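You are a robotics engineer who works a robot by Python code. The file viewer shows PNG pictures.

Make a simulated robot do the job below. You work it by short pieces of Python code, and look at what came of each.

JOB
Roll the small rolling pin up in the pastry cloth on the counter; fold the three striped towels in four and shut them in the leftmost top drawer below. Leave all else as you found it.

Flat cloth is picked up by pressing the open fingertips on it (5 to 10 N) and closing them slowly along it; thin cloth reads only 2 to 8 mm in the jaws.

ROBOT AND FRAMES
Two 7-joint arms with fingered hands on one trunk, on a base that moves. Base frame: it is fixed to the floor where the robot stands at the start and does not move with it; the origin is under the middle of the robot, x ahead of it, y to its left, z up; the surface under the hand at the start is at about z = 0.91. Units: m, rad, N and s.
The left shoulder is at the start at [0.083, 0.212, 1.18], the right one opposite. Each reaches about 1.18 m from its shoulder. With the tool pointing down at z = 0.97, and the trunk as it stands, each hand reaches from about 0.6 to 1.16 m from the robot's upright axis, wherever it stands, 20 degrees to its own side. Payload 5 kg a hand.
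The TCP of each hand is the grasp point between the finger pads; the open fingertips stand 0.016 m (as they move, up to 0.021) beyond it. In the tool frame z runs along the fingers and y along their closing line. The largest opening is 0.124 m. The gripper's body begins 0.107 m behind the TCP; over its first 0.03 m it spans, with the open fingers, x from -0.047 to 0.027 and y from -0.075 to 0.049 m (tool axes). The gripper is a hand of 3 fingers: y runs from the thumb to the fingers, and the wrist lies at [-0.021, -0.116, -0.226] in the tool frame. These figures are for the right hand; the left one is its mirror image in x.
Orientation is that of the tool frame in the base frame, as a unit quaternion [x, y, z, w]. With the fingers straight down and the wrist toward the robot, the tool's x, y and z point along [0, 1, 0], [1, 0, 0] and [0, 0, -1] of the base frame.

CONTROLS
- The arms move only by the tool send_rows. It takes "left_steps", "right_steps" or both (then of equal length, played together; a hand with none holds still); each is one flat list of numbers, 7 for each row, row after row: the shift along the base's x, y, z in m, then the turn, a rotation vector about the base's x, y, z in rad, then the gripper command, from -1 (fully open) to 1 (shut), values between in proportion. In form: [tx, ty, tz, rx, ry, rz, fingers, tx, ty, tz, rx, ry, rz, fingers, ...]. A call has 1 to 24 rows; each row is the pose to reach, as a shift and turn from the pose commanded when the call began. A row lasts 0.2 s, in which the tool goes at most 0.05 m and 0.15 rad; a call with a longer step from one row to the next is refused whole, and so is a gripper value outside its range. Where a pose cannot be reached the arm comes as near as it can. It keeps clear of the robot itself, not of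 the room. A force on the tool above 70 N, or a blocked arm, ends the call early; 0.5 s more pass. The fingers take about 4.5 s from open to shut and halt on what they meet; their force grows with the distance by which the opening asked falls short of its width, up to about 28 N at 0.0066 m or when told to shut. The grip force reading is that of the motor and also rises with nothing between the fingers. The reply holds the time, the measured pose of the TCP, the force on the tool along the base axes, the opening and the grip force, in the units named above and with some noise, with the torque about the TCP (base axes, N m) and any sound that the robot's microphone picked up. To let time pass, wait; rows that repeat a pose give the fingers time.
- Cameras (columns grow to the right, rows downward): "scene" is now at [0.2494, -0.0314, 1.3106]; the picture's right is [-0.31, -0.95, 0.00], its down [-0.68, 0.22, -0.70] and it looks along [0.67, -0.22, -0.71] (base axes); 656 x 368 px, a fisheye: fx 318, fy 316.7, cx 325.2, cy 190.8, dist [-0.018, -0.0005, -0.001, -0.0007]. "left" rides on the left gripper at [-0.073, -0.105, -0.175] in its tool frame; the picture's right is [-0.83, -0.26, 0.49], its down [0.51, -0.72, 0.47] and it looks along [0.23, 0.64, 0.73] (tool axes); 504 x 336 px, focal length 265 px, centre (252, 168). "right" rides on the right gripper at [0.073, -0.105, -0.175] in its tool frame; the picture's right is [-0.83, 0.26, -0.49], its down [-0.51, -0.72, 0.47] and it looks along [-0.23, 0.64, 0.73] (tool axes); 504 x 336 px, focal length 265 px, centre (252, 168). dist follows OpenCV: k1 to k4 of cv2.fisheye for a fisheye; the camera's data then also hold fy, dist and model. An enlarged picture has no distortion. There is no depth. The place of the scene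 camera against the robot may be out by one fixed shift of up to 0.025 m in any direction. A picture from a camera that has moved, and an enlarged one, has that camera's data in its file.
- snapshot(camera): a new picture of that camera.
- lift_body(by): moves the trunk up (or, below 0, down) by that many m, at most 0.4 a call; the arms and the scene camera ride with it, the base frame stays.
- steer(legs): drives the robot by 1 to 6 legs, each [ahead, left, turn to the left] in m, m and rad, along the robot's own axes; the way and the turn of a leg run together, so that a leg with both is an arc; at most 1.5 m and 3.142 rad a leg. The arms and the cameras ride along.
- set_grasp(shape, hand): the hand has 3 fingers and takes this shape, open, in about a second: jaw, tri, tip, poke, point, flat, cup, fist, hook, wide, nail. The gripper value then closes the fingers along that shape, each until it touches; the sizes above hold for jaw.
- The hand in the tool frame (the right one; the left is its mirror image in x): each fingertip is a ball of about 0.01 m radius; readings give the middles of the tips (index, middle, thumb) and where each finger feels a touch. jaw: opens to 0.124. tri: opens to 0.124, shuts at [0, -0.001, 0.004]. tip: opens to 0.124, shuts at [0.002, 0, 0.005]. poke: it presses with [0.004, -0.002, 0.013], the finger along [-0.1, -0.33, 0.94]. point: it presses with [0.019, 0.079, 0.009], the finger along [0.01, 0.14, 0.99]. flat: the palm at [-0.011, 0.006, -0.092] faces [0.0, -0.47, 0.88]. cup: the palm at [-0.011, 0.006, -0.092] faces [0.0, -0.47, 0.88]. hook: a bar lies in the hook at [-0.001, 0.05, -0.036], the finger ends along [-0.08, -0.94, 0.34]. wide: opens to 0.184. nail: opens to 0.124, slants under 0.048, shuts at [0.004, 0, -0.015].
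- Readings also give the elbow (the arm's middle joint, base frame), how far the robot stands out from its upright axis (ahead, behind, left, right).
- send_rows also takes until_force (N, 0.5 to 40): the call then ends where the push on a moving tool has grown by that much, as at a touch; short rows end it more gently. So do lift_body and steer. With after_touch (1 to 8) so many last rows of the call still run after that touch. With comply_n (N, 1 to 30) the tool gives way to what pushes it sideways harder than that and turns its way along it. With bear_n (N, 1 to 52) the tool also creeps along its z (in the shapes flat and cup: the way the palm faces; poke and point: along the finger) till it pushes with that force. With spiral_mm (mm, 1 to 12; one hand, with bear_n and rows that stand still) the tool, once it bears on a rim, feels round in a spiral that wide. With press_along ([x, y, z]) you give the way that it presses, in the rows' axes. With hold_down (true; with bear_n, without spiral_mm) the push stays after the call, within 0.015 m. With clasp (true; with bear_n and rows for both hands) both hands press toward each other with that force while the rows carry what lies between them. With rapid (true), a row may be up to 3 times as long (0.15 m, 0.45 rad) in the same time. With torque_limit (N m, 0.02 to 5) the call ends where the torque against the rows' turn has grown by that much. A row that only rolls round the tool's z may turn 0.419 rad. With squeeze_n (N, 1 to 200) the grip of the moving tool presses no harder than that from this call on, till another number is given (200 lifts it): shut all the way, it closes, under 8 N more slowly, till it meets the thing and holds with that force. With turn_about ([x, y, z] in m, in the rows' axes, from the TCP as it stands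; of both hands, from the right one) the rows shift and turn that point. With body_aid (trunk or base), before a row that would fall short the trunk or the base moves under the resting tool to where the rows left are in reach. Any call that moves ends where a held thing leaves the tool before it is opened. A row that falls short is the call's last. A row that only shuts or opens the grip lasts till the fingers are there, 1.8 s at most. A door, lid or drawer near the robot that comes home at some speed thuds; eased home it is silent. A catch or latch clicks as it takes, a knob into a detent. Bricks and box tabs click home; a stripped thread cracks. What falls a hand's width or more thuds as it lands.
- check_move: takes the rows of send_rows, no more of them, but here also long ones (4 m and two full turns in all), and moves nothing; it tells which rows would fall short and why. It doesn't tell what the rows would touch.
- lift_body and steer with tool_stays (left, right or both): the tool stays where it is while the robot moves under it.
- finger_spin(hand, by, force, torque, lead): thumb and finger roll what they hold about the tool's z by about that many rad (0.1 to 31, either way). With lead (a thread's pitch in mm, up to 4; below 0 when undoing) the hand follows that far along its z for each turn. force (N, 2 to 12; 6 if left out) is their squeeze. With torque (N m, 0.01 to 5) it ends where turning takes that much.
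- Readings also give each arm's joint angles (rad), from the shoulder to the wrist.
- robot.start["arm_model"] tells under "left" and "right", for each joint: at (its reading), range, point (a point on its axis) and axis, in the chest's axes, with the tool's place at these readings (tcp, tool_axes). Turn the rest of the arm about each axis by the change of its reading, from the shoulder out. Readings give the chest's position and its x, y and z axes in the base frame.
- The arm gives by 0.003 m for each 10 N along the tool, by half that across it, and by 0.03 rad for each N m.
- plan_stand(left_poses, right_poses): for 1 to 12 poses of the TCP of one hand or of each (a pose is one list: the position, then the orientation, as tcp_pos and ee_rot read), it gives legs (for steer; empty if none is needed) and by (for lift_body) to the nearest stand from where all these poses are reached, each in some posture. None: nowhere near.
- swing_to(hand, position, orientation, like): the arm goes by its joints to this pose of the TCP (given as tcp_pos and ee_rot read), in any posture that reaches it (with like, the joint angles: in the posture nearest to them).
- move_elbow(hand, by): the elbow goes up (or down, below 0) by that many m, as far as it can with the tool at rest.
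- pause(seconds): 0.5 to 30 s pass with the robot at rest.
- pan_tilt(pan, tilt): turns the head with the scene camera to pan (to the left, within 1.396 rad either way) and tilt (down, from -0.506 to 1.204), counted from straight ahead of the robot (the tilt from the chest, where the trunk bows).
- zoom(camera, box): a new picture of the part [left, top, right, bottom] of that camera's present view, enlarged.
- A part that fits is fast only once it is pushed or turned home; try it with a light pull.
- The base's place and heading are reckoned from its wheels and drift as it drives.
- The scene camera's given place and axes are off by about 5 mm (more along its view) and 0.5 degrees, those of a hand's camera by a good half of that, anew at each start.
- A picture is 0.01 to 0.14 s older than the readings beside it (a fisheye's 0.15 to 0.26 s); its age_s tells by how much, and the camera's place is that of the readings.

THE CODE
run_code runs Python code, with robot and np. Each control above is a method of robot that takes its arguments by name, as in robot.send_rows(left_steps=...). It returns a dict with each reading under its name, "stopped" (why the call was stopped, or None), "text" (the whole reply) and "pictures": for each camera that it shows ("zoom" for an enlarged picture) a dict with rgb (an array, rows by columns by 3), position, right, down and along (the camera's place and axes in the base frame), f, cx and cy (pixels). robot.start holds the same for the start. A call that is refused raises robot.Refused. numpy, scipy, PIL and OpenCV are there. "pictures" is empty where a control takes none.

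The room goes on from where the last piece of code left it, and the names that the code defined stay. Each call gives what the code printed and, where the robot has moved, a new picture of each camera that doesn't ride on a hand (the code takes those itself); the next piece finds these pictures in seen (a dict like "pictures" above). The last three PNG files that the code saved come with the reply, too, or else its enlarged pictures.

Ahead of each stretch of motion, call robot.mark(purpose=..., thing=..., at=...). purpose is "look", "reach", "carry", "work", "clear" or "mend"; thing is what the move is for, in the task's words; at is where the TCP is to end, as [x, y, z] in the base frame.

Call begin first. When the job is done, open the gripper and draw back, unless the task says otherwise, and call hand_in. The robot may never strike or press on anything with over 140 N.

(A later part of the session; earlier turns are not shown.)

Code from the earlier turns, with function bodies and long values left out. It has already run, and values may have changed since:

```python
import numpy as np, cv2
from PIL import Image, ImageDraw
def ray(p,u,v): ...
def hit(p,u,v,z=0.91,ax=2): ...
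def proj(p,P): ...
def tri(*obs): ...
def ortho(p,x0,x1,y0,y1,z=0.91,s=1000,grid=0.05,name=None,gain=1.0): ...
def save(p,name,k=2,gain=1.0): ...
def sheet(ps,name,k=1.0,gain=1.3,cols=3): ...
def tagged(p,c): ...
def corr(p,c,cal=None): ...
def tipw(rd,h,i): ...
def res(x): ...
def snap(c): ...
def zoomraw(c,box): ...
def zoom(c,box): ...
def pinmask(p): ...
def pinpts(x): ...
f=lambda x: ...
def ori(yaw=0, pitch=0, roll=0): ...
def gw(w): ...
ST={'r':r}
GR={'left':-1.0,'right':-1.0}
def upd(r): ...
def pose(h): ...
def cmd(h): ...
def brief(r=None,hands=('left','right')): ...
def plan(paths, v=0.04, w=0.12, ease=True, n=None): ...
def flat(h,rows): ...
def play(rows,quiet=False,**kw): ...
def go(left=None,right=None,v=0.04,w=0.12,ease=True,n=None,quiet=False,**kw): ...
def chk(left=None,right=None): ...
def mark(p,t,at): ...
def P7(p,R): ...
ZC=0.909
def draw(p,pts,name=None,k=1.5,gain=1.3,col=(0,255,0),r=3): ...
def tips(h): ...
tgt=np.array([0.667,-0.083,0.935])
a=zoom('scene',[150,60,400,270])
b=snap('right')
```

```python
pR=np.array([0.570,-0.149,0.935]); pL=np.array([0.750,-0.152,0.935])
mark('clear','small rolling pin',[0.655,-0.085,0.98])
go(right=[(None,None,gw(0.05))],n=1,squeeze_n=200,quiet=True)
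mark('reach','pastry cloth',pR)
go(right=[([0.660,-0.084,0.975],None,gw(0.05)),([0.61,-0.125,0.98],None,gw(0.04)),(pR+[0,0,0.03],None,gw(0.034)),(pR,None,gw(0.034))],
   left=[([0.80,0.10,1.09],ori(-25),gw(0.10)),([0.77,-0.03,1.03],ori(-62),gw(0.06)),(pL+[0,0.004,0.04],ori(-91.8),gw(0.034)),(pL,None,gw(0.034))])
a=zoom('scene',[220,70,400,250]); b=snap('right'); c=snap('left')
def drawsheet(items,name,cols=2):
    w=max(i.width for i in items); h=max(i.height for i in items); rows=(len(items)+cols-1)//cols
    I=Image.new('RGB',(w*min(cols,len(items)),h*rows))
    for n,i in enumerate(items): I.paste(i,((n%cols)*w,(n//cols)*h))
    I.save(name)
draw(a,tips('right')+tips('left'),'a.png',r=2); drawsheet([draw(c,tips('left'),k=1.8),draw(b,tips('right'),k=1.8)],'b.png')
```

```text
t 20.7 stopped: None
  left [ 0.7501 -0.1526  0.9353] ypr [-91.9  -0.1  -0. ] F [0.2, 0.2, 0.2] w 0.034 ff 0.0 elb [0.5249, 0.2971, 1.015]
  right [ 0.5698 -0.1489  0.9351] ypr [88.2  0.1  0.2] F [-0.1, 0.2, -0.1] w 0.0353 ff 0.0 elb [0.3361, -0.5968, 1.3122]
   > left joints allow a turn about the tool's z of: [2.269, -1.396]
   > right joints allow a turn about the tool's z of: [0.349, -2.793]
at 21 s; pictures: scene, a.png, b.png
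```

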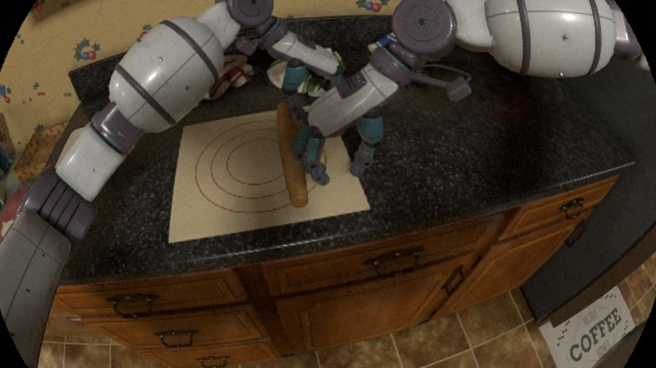

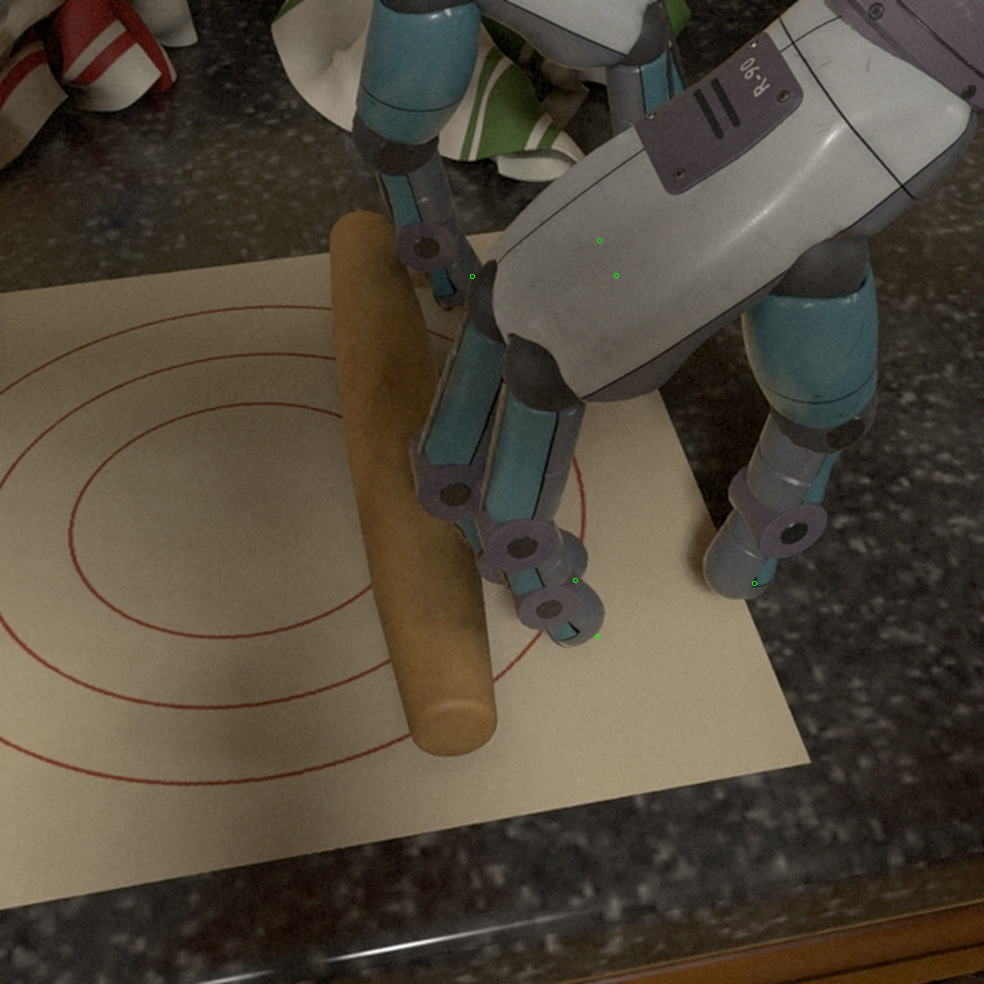

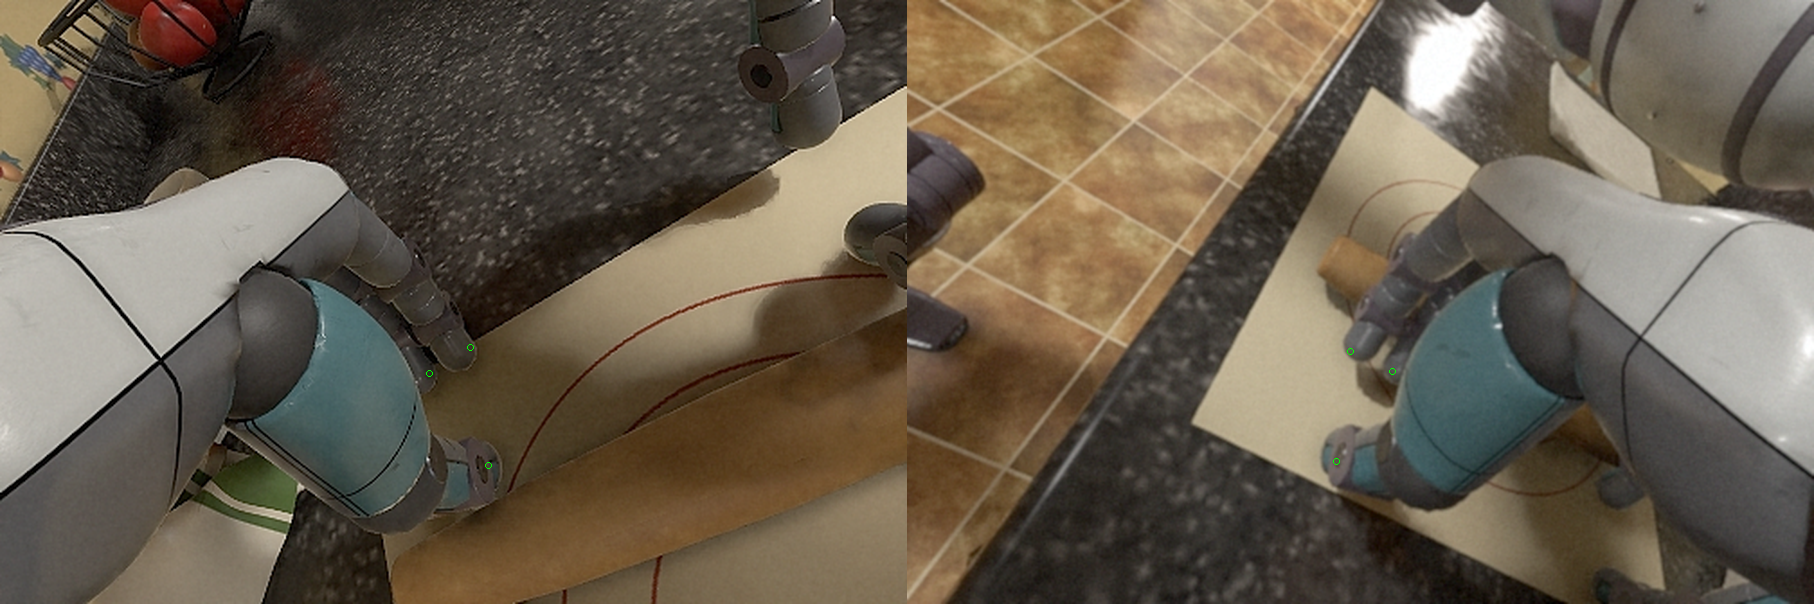

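```python
CALOBS=[]
def keepobs(p,tag): CALOBS.append((tag,p,{h:tips(h) for h in ('left','right')}))
keepobs(a,'a1');keepobs(b,'b1');keepobs(c,'c1')
mark('work','pastry cloth',pR-[0,0,0.012])
def still(hs,grips):
    return {h:[(cmd(h)[0],cmd(h)[1],(GR[h] if g is None else g)) for g in grips] for h in hs}
def pinch(hs,dz,w0,f=7,wait=4):
    rows={}
    ws=list(np.arange(w0-0.005,0.0125,-0.005))
    for h in hs:
        p,R=cmd(h); d=R.apply([0,0,1.])*(dz[h] if isinstance(dz,dict) else dz); q=p+d
        rows[h]=[(p+d/2,R,GR[h]),(q,R,GR[h])]+[(q,R,GR[h])]*wait+[(q,R,gw(w)) for w in ws]+[(q,R,1.0)]*3
    return play(rows,bear_n=f)
r=pinch(['left','right'],0.009,0.034,wait=7)
a=zoom('scene',[220,70,400,250]); b=snap('right'); c=snap('left')
draw(a,[],'a.png',r=2); drawsheet([draw(c,[],k=1.8),draw(b,[],k=1.8)],'b.png')
```

```text
t 23.9 stopped: stopped in row 11 (right hand): the held thing left the tool; the commanded pose is now the measured one
  left [ 0.7497 -0.1523  0.9286] ypr [-91.9  -0.    0. ] F [0.2, -0.3, 3.1] w 0.0125 ff 6.6 elb [0.5229, 0.297, 1.0099]
  right [ 0.5686 -0.1488  0.9228] ypr [88.2  0.3  0.1] F [0.0, -1.4, 9.3] w 0.0226 ff 0.0 elb [0.3389, -0.5971, 1.306]
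   > left_touch: [[-0.0137, 0.0111, 0.015], -, -]
   > right_touch: [[0.0136, 0.0216, 0.017], -, [0.0047, -0.0283, 0.016]]
   > left joints allow a turn about the tool's z of: [2.269, -1.396]
   > right joints allow a turn about the tool's z of: [0.349, -2.793]
   > stopped in row 11 (right hand): the held thing left the tool; the commanded pose is now the measured one
at 24 s; pictures: scene, a.png, b.png
```

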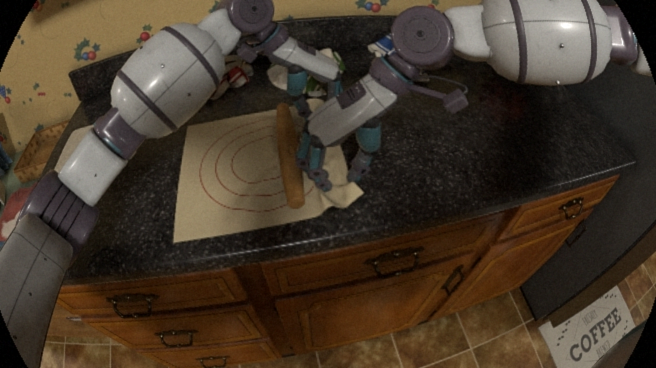

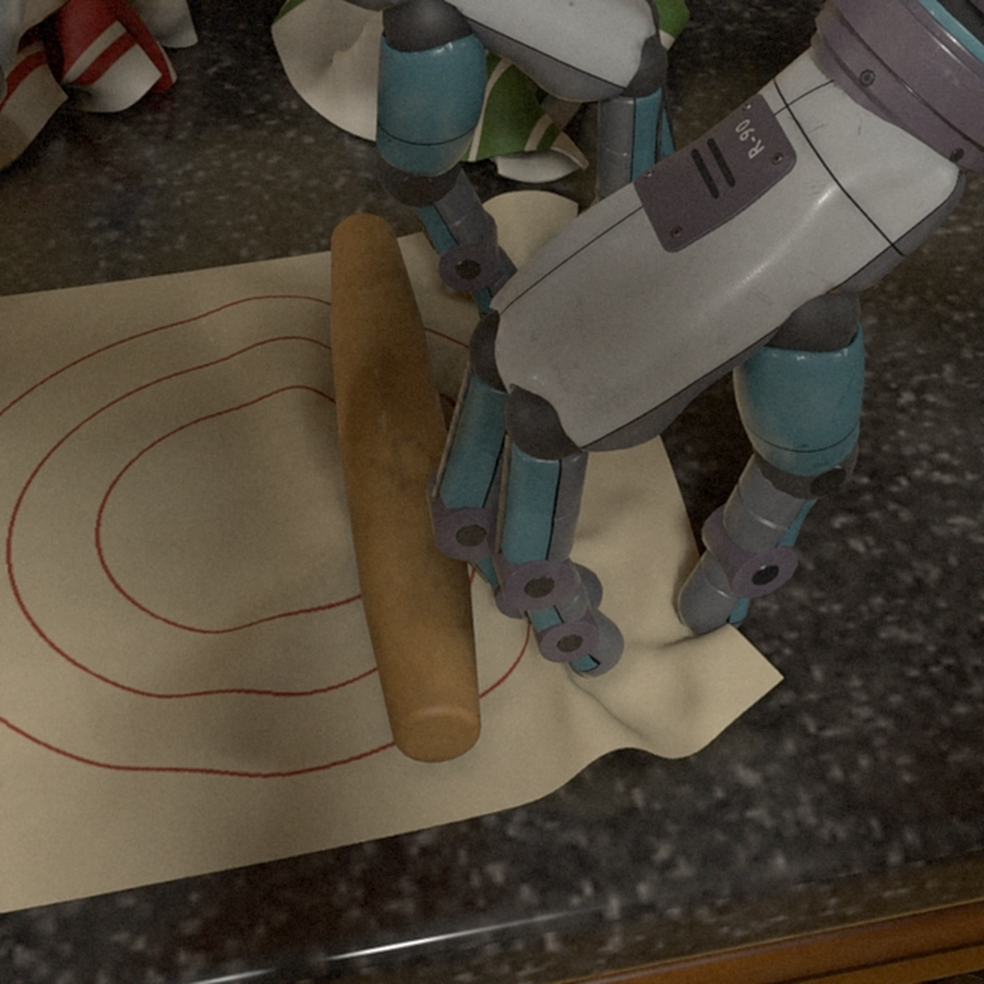

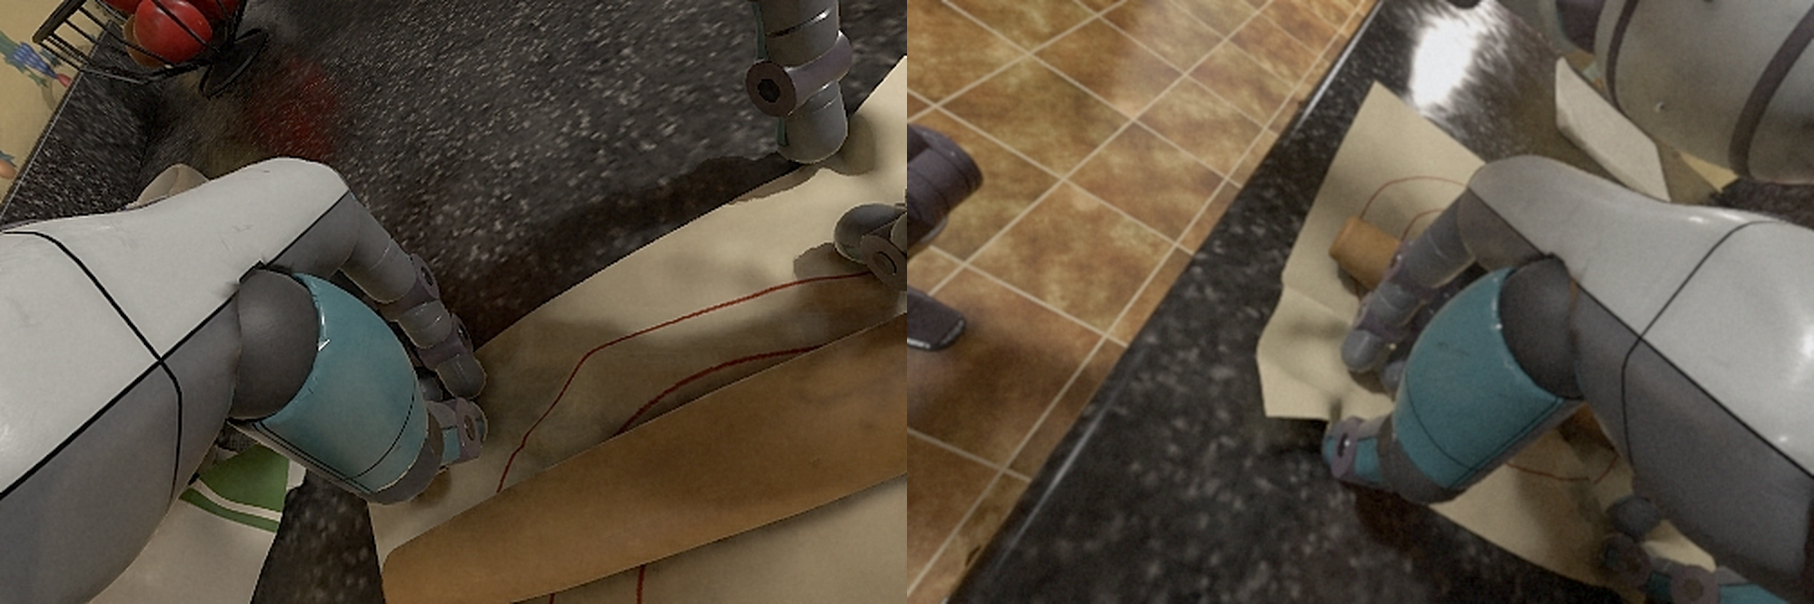

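```python
print(ST['r']['text'])
b=zoom('right',[190,170,340,300]); c=zoom('left',[180,170,330,300])
drawsheet([draw(c,[],k=1.8,gain=1.6),draw(b,[],k=1.8)],'b.png')
```

```text
time: 23.9
left_tcp_pos: [0.7497, -0.1523, 0.9286]
left_ee_rot: [1.0, -0.017, 0.0, 0.0]
left_force: [0.2, -0.3, 3.1]
left_mean force: [1.52, 0.14, 7.24]
left_moment: [-0.05, 0.06, -0.01]
left_gripper_width: 0.0125
left_finger_force: 6.6
left_shape: jaw
left_fingertips: [[-0.0085, 0.0109, 0.0046], [0.0149, 0.0157, 0.0039], [-0.0004, -0.0101, 0.0019]]
left_touch: [[-0.0137, 0.0111, 0.015], -, -]
left_joint angles: [1.709, 0.243, -1.007, 1.45, 1.443, -1.395, -0.567]
left_elbow: [0.5229, 0.297, 1.0099]
right_tcp_pos: [0.5686, -0.1488, 0.9228]
right_ee_rot: [0.016, 1.0, 0.003, -0.001]
right_force: [0.0, -1.4, 9.3]
right_mean force: [-1.09, -0.51, 6.26]
right_moment: [0.1, 0.06, 0.01]
right_gripper_width: 0.0226
right_finger_force: 0.0
right_shape: jaw
right_fingertips: [[0.008, 0.0211, 0.0052], [-0.0156, 0.0224, 0.0048], [0.0007, -0.0221, 0.0024]]
right_touch: [[0.0136, 0.0216, 0.017], -, [0.0047, -0.0283, 0.016]]
right_joint angles: [-0.482, 2.152, 0.833, 2.131, 2.194, -0.677, -0.843]
right_elbow: [0.3389, -0.5971, 1.306]
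left joints allow a turn about the tool's z of: [2.269, -1.396]
right joints allow a turn about the tool's z of: [0.349, -2.793]
trunk travel left (down, up): [-0.374, 0.19]
robot x, y, heading: [-0.0007, 0.0013, 0.001]
stands out: [0.83, 0.28, 0.39, 0.69]
chest position: [0.0647, -0.0001, 1.1901]
chest axes: [[0.855, 0.0, -0.5186], [0.0001, 1.0, 0.0001], [0.5186, -0.0001, 0.855]]
head pan, tilt: [-0.25, 0.852]
stopped in row 11 (right hand): the held thing left the tool; the commanded pose is now the measured one
at 25 s; pictures: b.png
```

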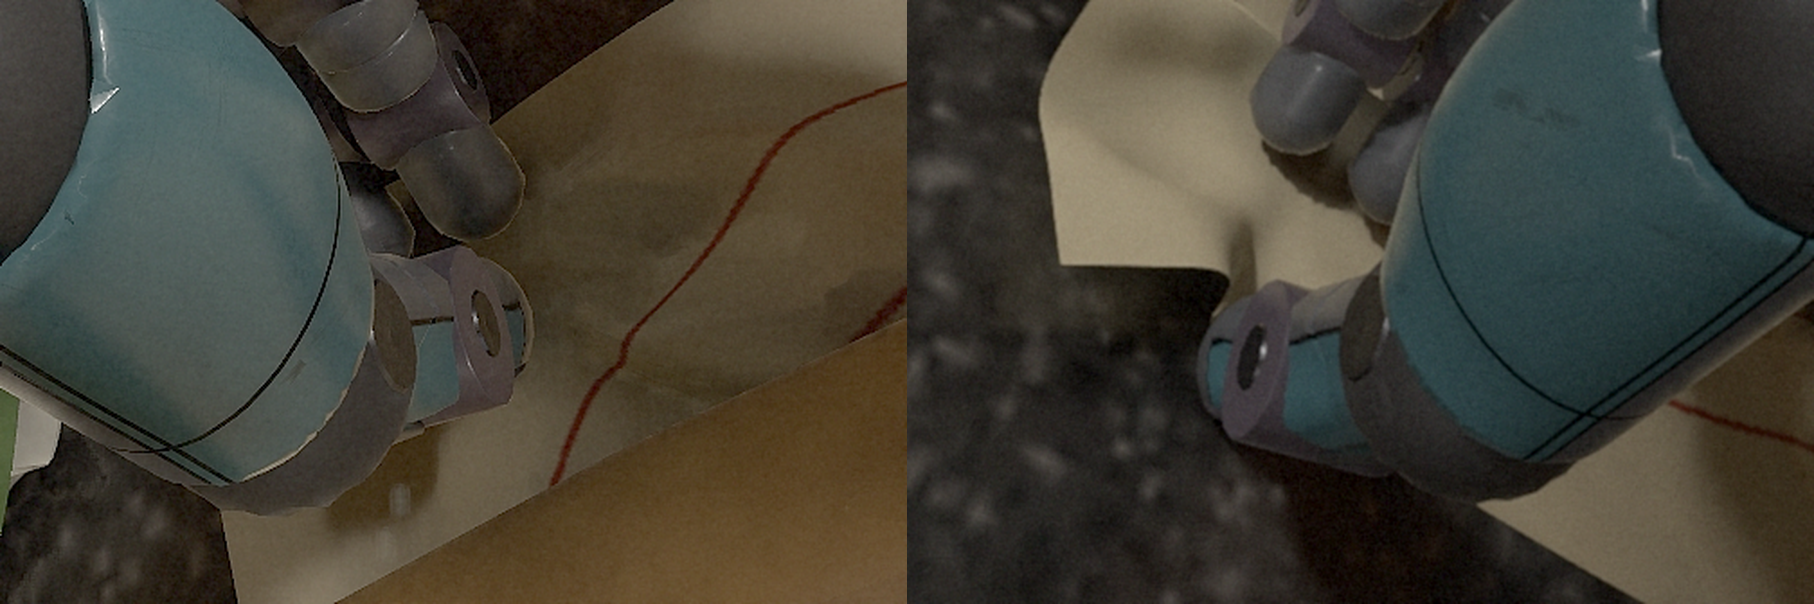

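```python
rows={'left':[(cmd('left')[0],cmd('left')[1],1.0)]*5,'right':[(cmd('right')[0],cmd('right')[1],g) for g in (gw(0.017),gw(0.012),1.0,1.0,1.0)]}
r=play(rows,bear_n=6)
def ft():
    for h in ('left','right'): print(h,ST['r'][h+'_fingertips'])
ft()
a=zoom('scene',[220,70,400,250]); draw(a,[],'a.png',r=2)
b=zoom('right',[190,170,340,300]); c=zoom('left',[180,170,330,300])
drawsheet([draw(c,[],k=1.8,gain=1.6),draw(b,[],k=1.8)],'b.png')
```

```text
t 28.1 stopped: None
  left [ 0.7496 -0.1524  0.9285] ypr [-91.9   0.   -0.1] F [-1.4, 1.2, 6.2] w 0.0013 ff 28.3 elb [0.5229, 0.297, 1.0099]
  right [ 0.5693 -0.1491  0.9227] ypr [88.2 -0.   0.1] F [0.1, -1.4, 5.0] w 0.0 ff 28.3 elb [0.3399, -0.5959, 1.308]
   > left joints allow a turn about the tool's z of: [2.269, -1.396]
   > right joints allow a turn about the tool's z of: [0.349, -2.793]
left [[-0.006, 0.0078, 0.0022], [0.0164, 0.0035, 0.0014], [0.0023, -0.0037, 0.0012]]
right [[0.011, 0.0024, 0.0055], [-0.0156, 0.0002, 0.003], [-0.0013, -0.0068, 0.0045]]
at 28 s; pictures: scene, a.png, b.png
```

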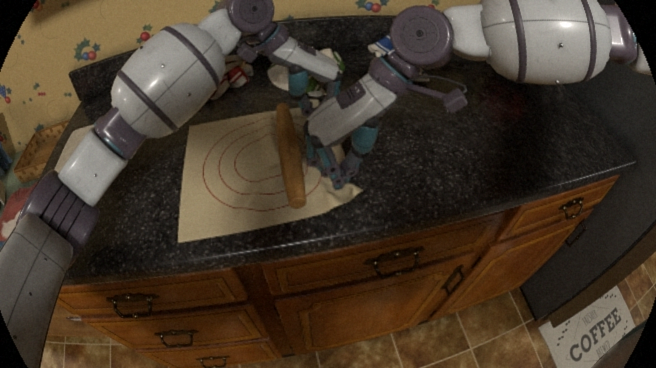

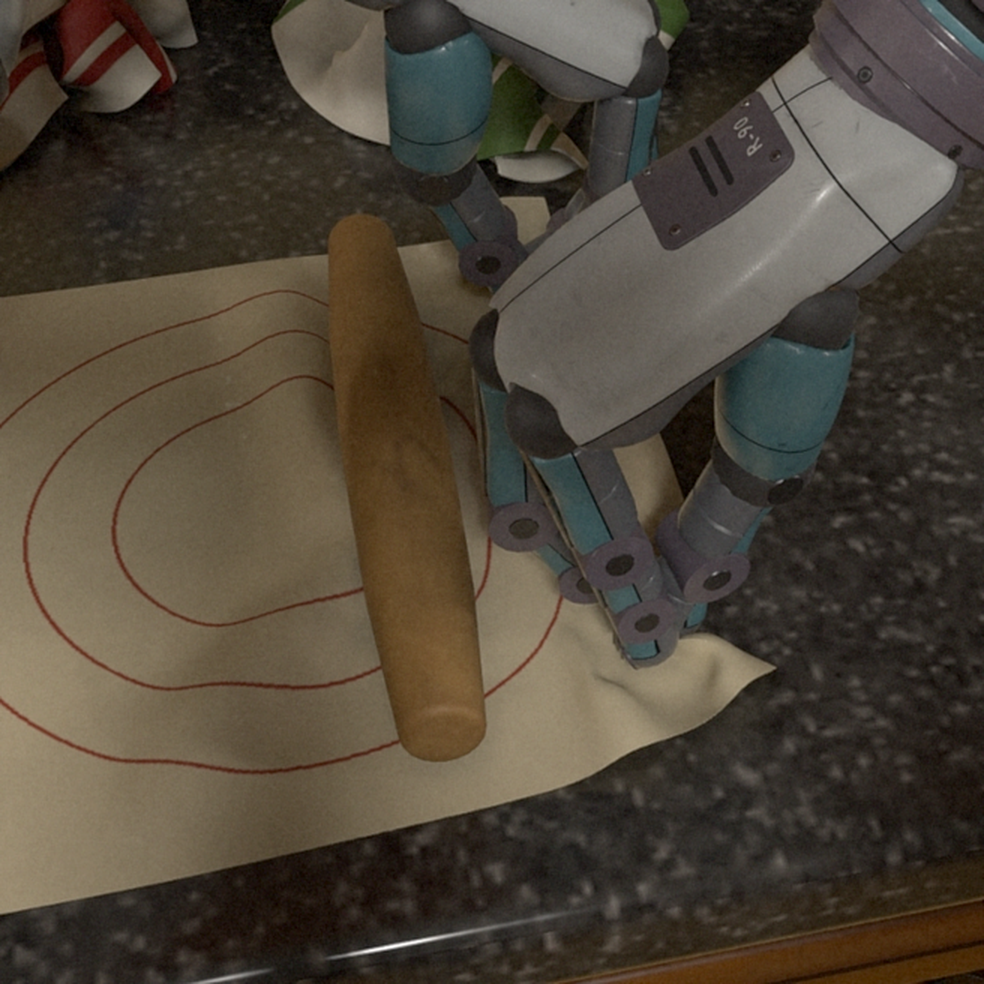

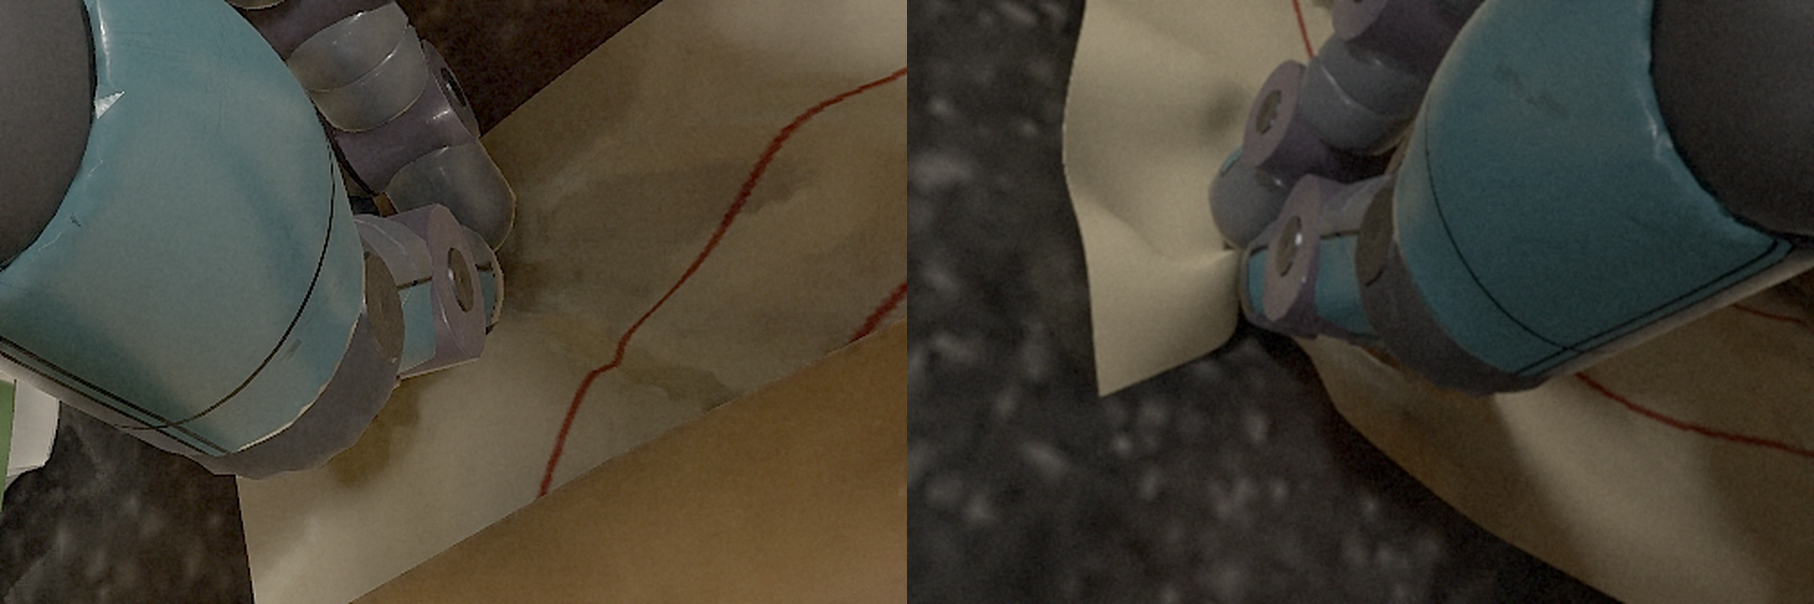

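```python
mark('work','pastry cloth',[0.57,-0.118,0.972])
go(right=[([0.57,-0.143,0.95],None,1.0),([0.571,-0.120,0.971],None,1.0)],left=[([0.750,-0.146,0.955],None,1.0),([0.751,-0.124,0.976],None,1.0)],v=0.012)
ft()
a=zoom('scene',[200,60,400,260]); draw(a,[],'a.png',r=2)
b=snap('right'); c=snap('left')
drawsheet([draw(c,[],k=1.8,gain=1.6),draw(b,[],k=1.8)],'b.png')
```

```text
t 29.1 stopped: stopped in row 4 (left hand): the held thing left the tool; the commanded pose is now the measured one
  left [ 0.7516 -0.1428  0.956 ] ypr [-91.8  -0.    0. ] F [0.3, 0.3, 0.1] w 0.0 ff 27.9 elb [0.5269, 0.3019, 1.0219]
  right [ 0.5697 -0.1394  0.9515] ypr [88.2 -0.   0.1] F [-0.1, 0.0, 0.0] w 0.0 ff 27.7 elb [0.338, -0.5931, 1.32]
   > left joints allow a turn about the tool's z of: [2.269, -1.396]
   > right joints allow a turn about the tool's z of: [0.524, -2.793]
   > stopped in row 4 (left hand): the held thing left the tool; the commanded pose is now the measured one
left [[-0.0082, 0.0077, 0.004], [0.0142, 0.0032, 0.0015], [-0.0002, -0.0023, 0.0005]]
right [[0.011, 0.0024, 0.0055], [-0.0158, -0.0014, 0.0033], [-0.0007, -0.0059, 0.0043]]
at 30 s; pictures: scene, a.png, b.png
```

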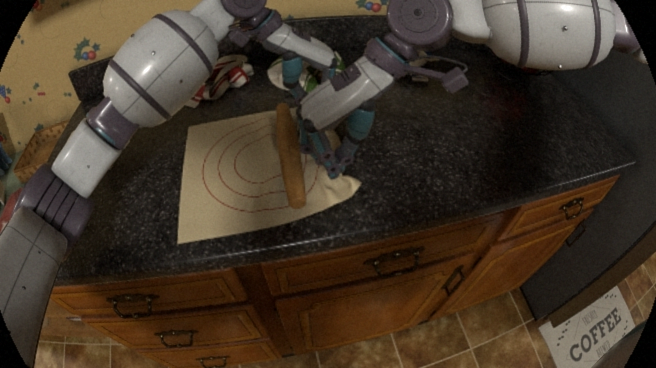

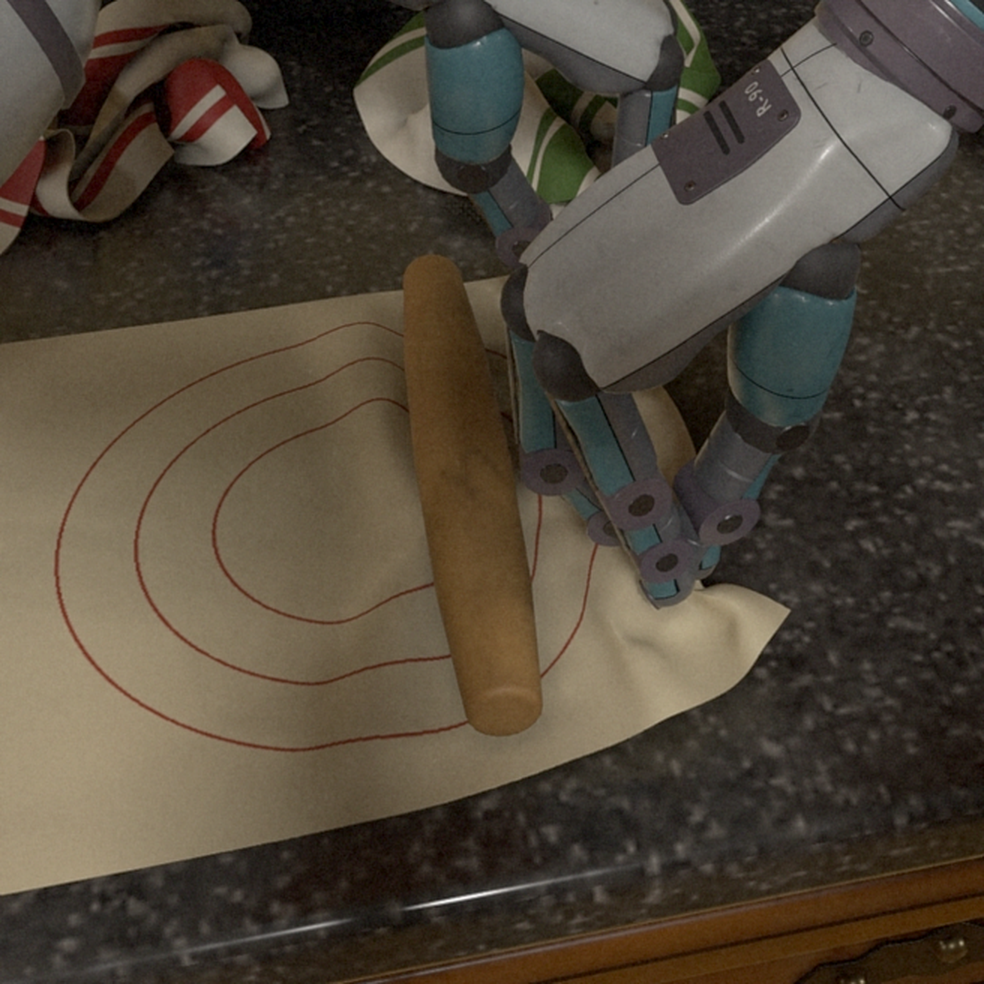

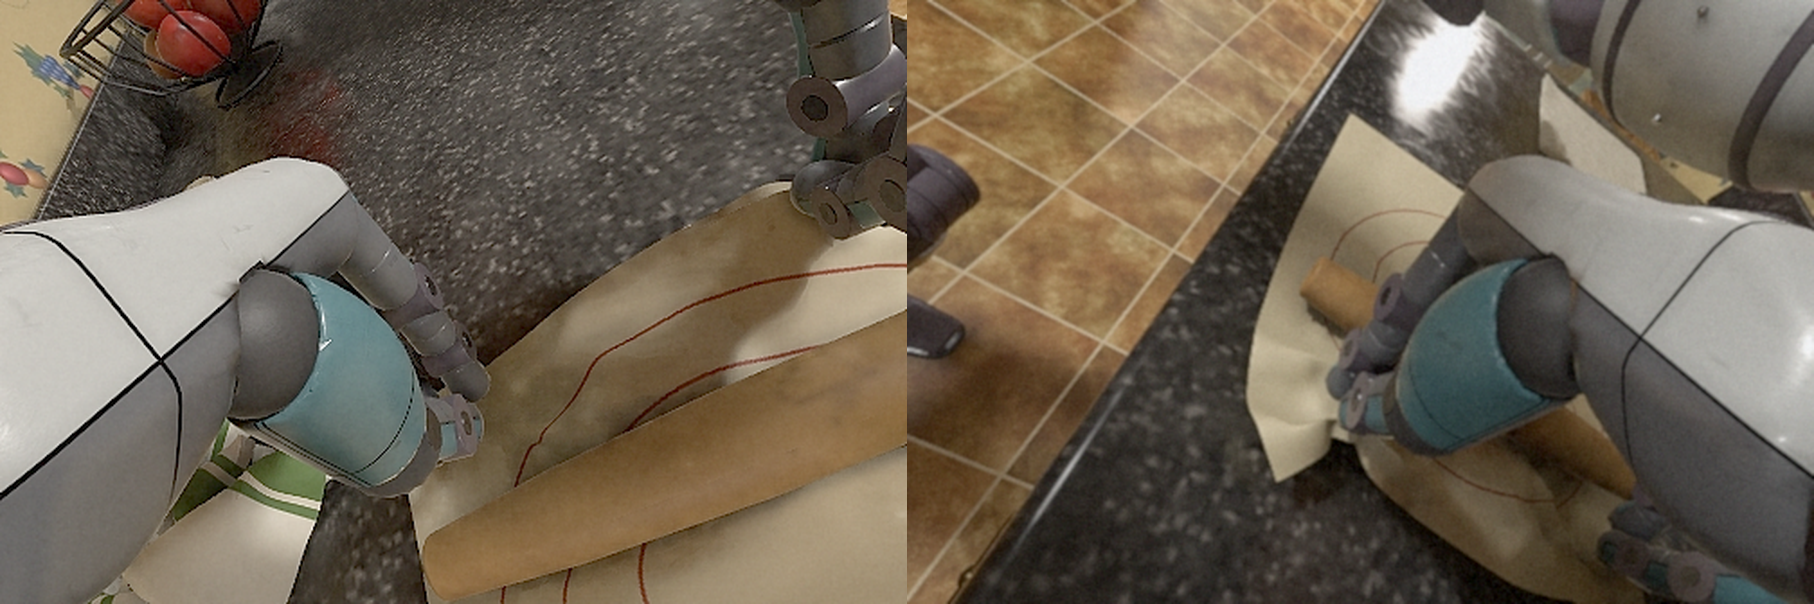

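```python
b=zoom('right',[230,190,504,336]); c=zoom('left',[170,120,470,330])
drawsheet([draw(c,tips('left'),k=1.9,gain=1.6),draw(b,tips('left'),k=1.9,gain=1.6)],'b.png')
cc=snap('left'); bb=snap('right')
drawsheet([ortho(cc,0.45,0.9,-0.25,0.05,z=ZC+0.002,s=2000,gain=1.5),ortho(bb,0.45,0.9,-0.25,0.05,z=ZC+0.002,s=2000,gain=1.5),ortho(a,0.45,0.9,-0.25,0.05,z=ZC+0.002,s=2000,gain=1.5)],'o.png',3)
```

```text
at 33 s; pictures: b.png, o.png
```

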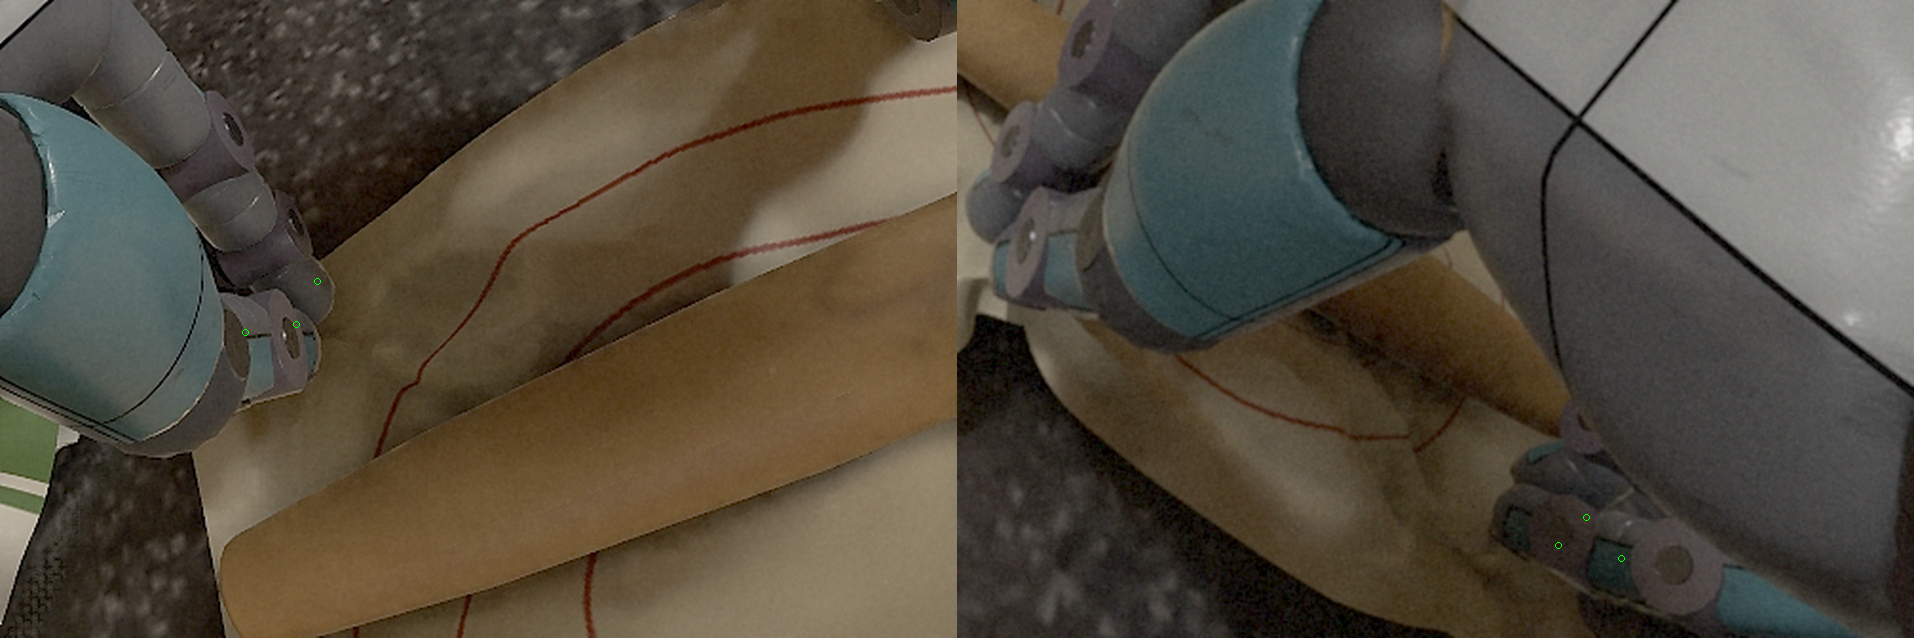

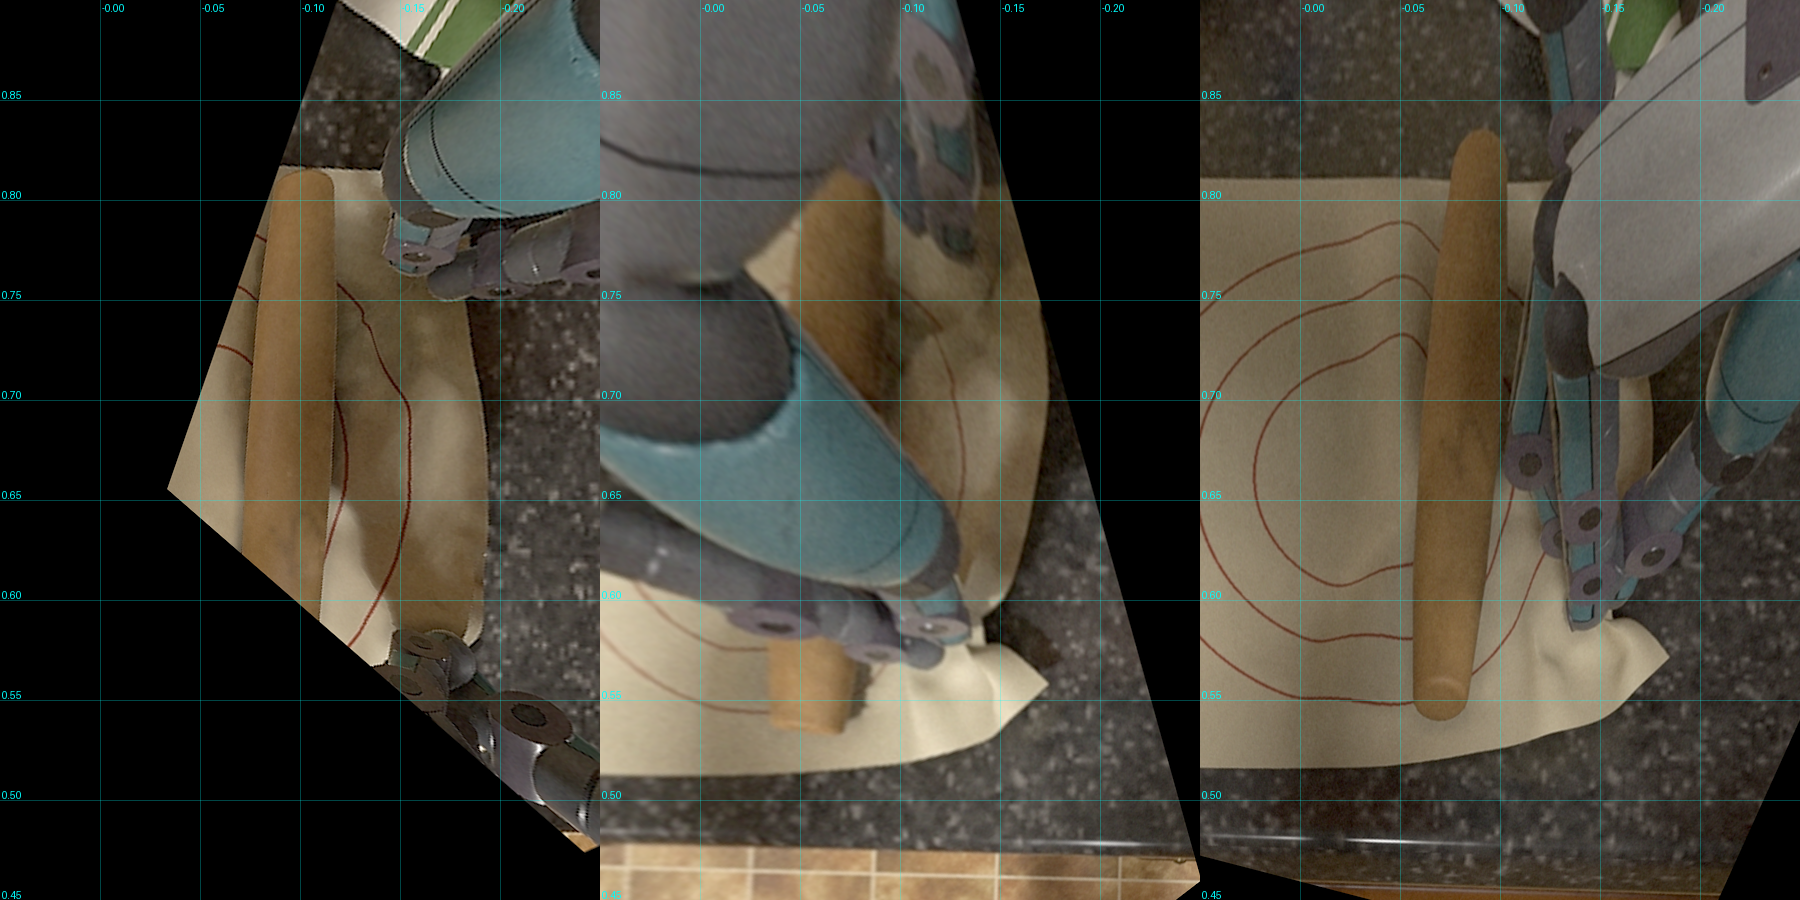

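```python
go(right=[([0.571,-0.122,0.970],None,1.0),([0.572,-0.10,0.978],None,1.0)],left=[([0.751,-0.126,0.975],None,1.0),([0.752,-0.104,0.983],None,1.0)],v=0.012)
ft()
a=zoom('scene',[200,60,400,260]); draw(a,[],'a.png',r=2)
b=snap('right'); c=snap('left')
drawsheet([draw(c,[],k=1.8,gain=1.6),draw(b,[],k=1.8)],'b.png')
```

```text
t 36.4 stopped: None
  left [ 0.7515 -0.1041  0.983 ] ypr [-91.9  -0.    0. ] F [0.1, 0.0, 0.1] w 0.0009 ff 3.2 elb [0.5239, 0.328, 1.0318]
  right [ 0.5715 -0.1002  0.978 ] ypr [88.2 -0.   0.2] F [-0.1, -0.2, 0.2] w 0.0 ff 7.5 elb [0.359, -0.5679, 1.344]
   > left joints allow a turn about the tool's z of: [2.269, -1.396]
   > right joints allow a turn about the tool's z of: [0.524, -1.92]
left [[-0.0116, 0.0034, 0.0043], [0.0153, 0.006, 0.004], [0.0018, -0.0047, -0.0006]]
right [[0.0095, 0.005, 0.0051], [-0.0163, 0.0053, 0.0042], [-0.0012, -0.0059, 0.0027]]
at 36 s; pictures: scene, a.png, b.png
```

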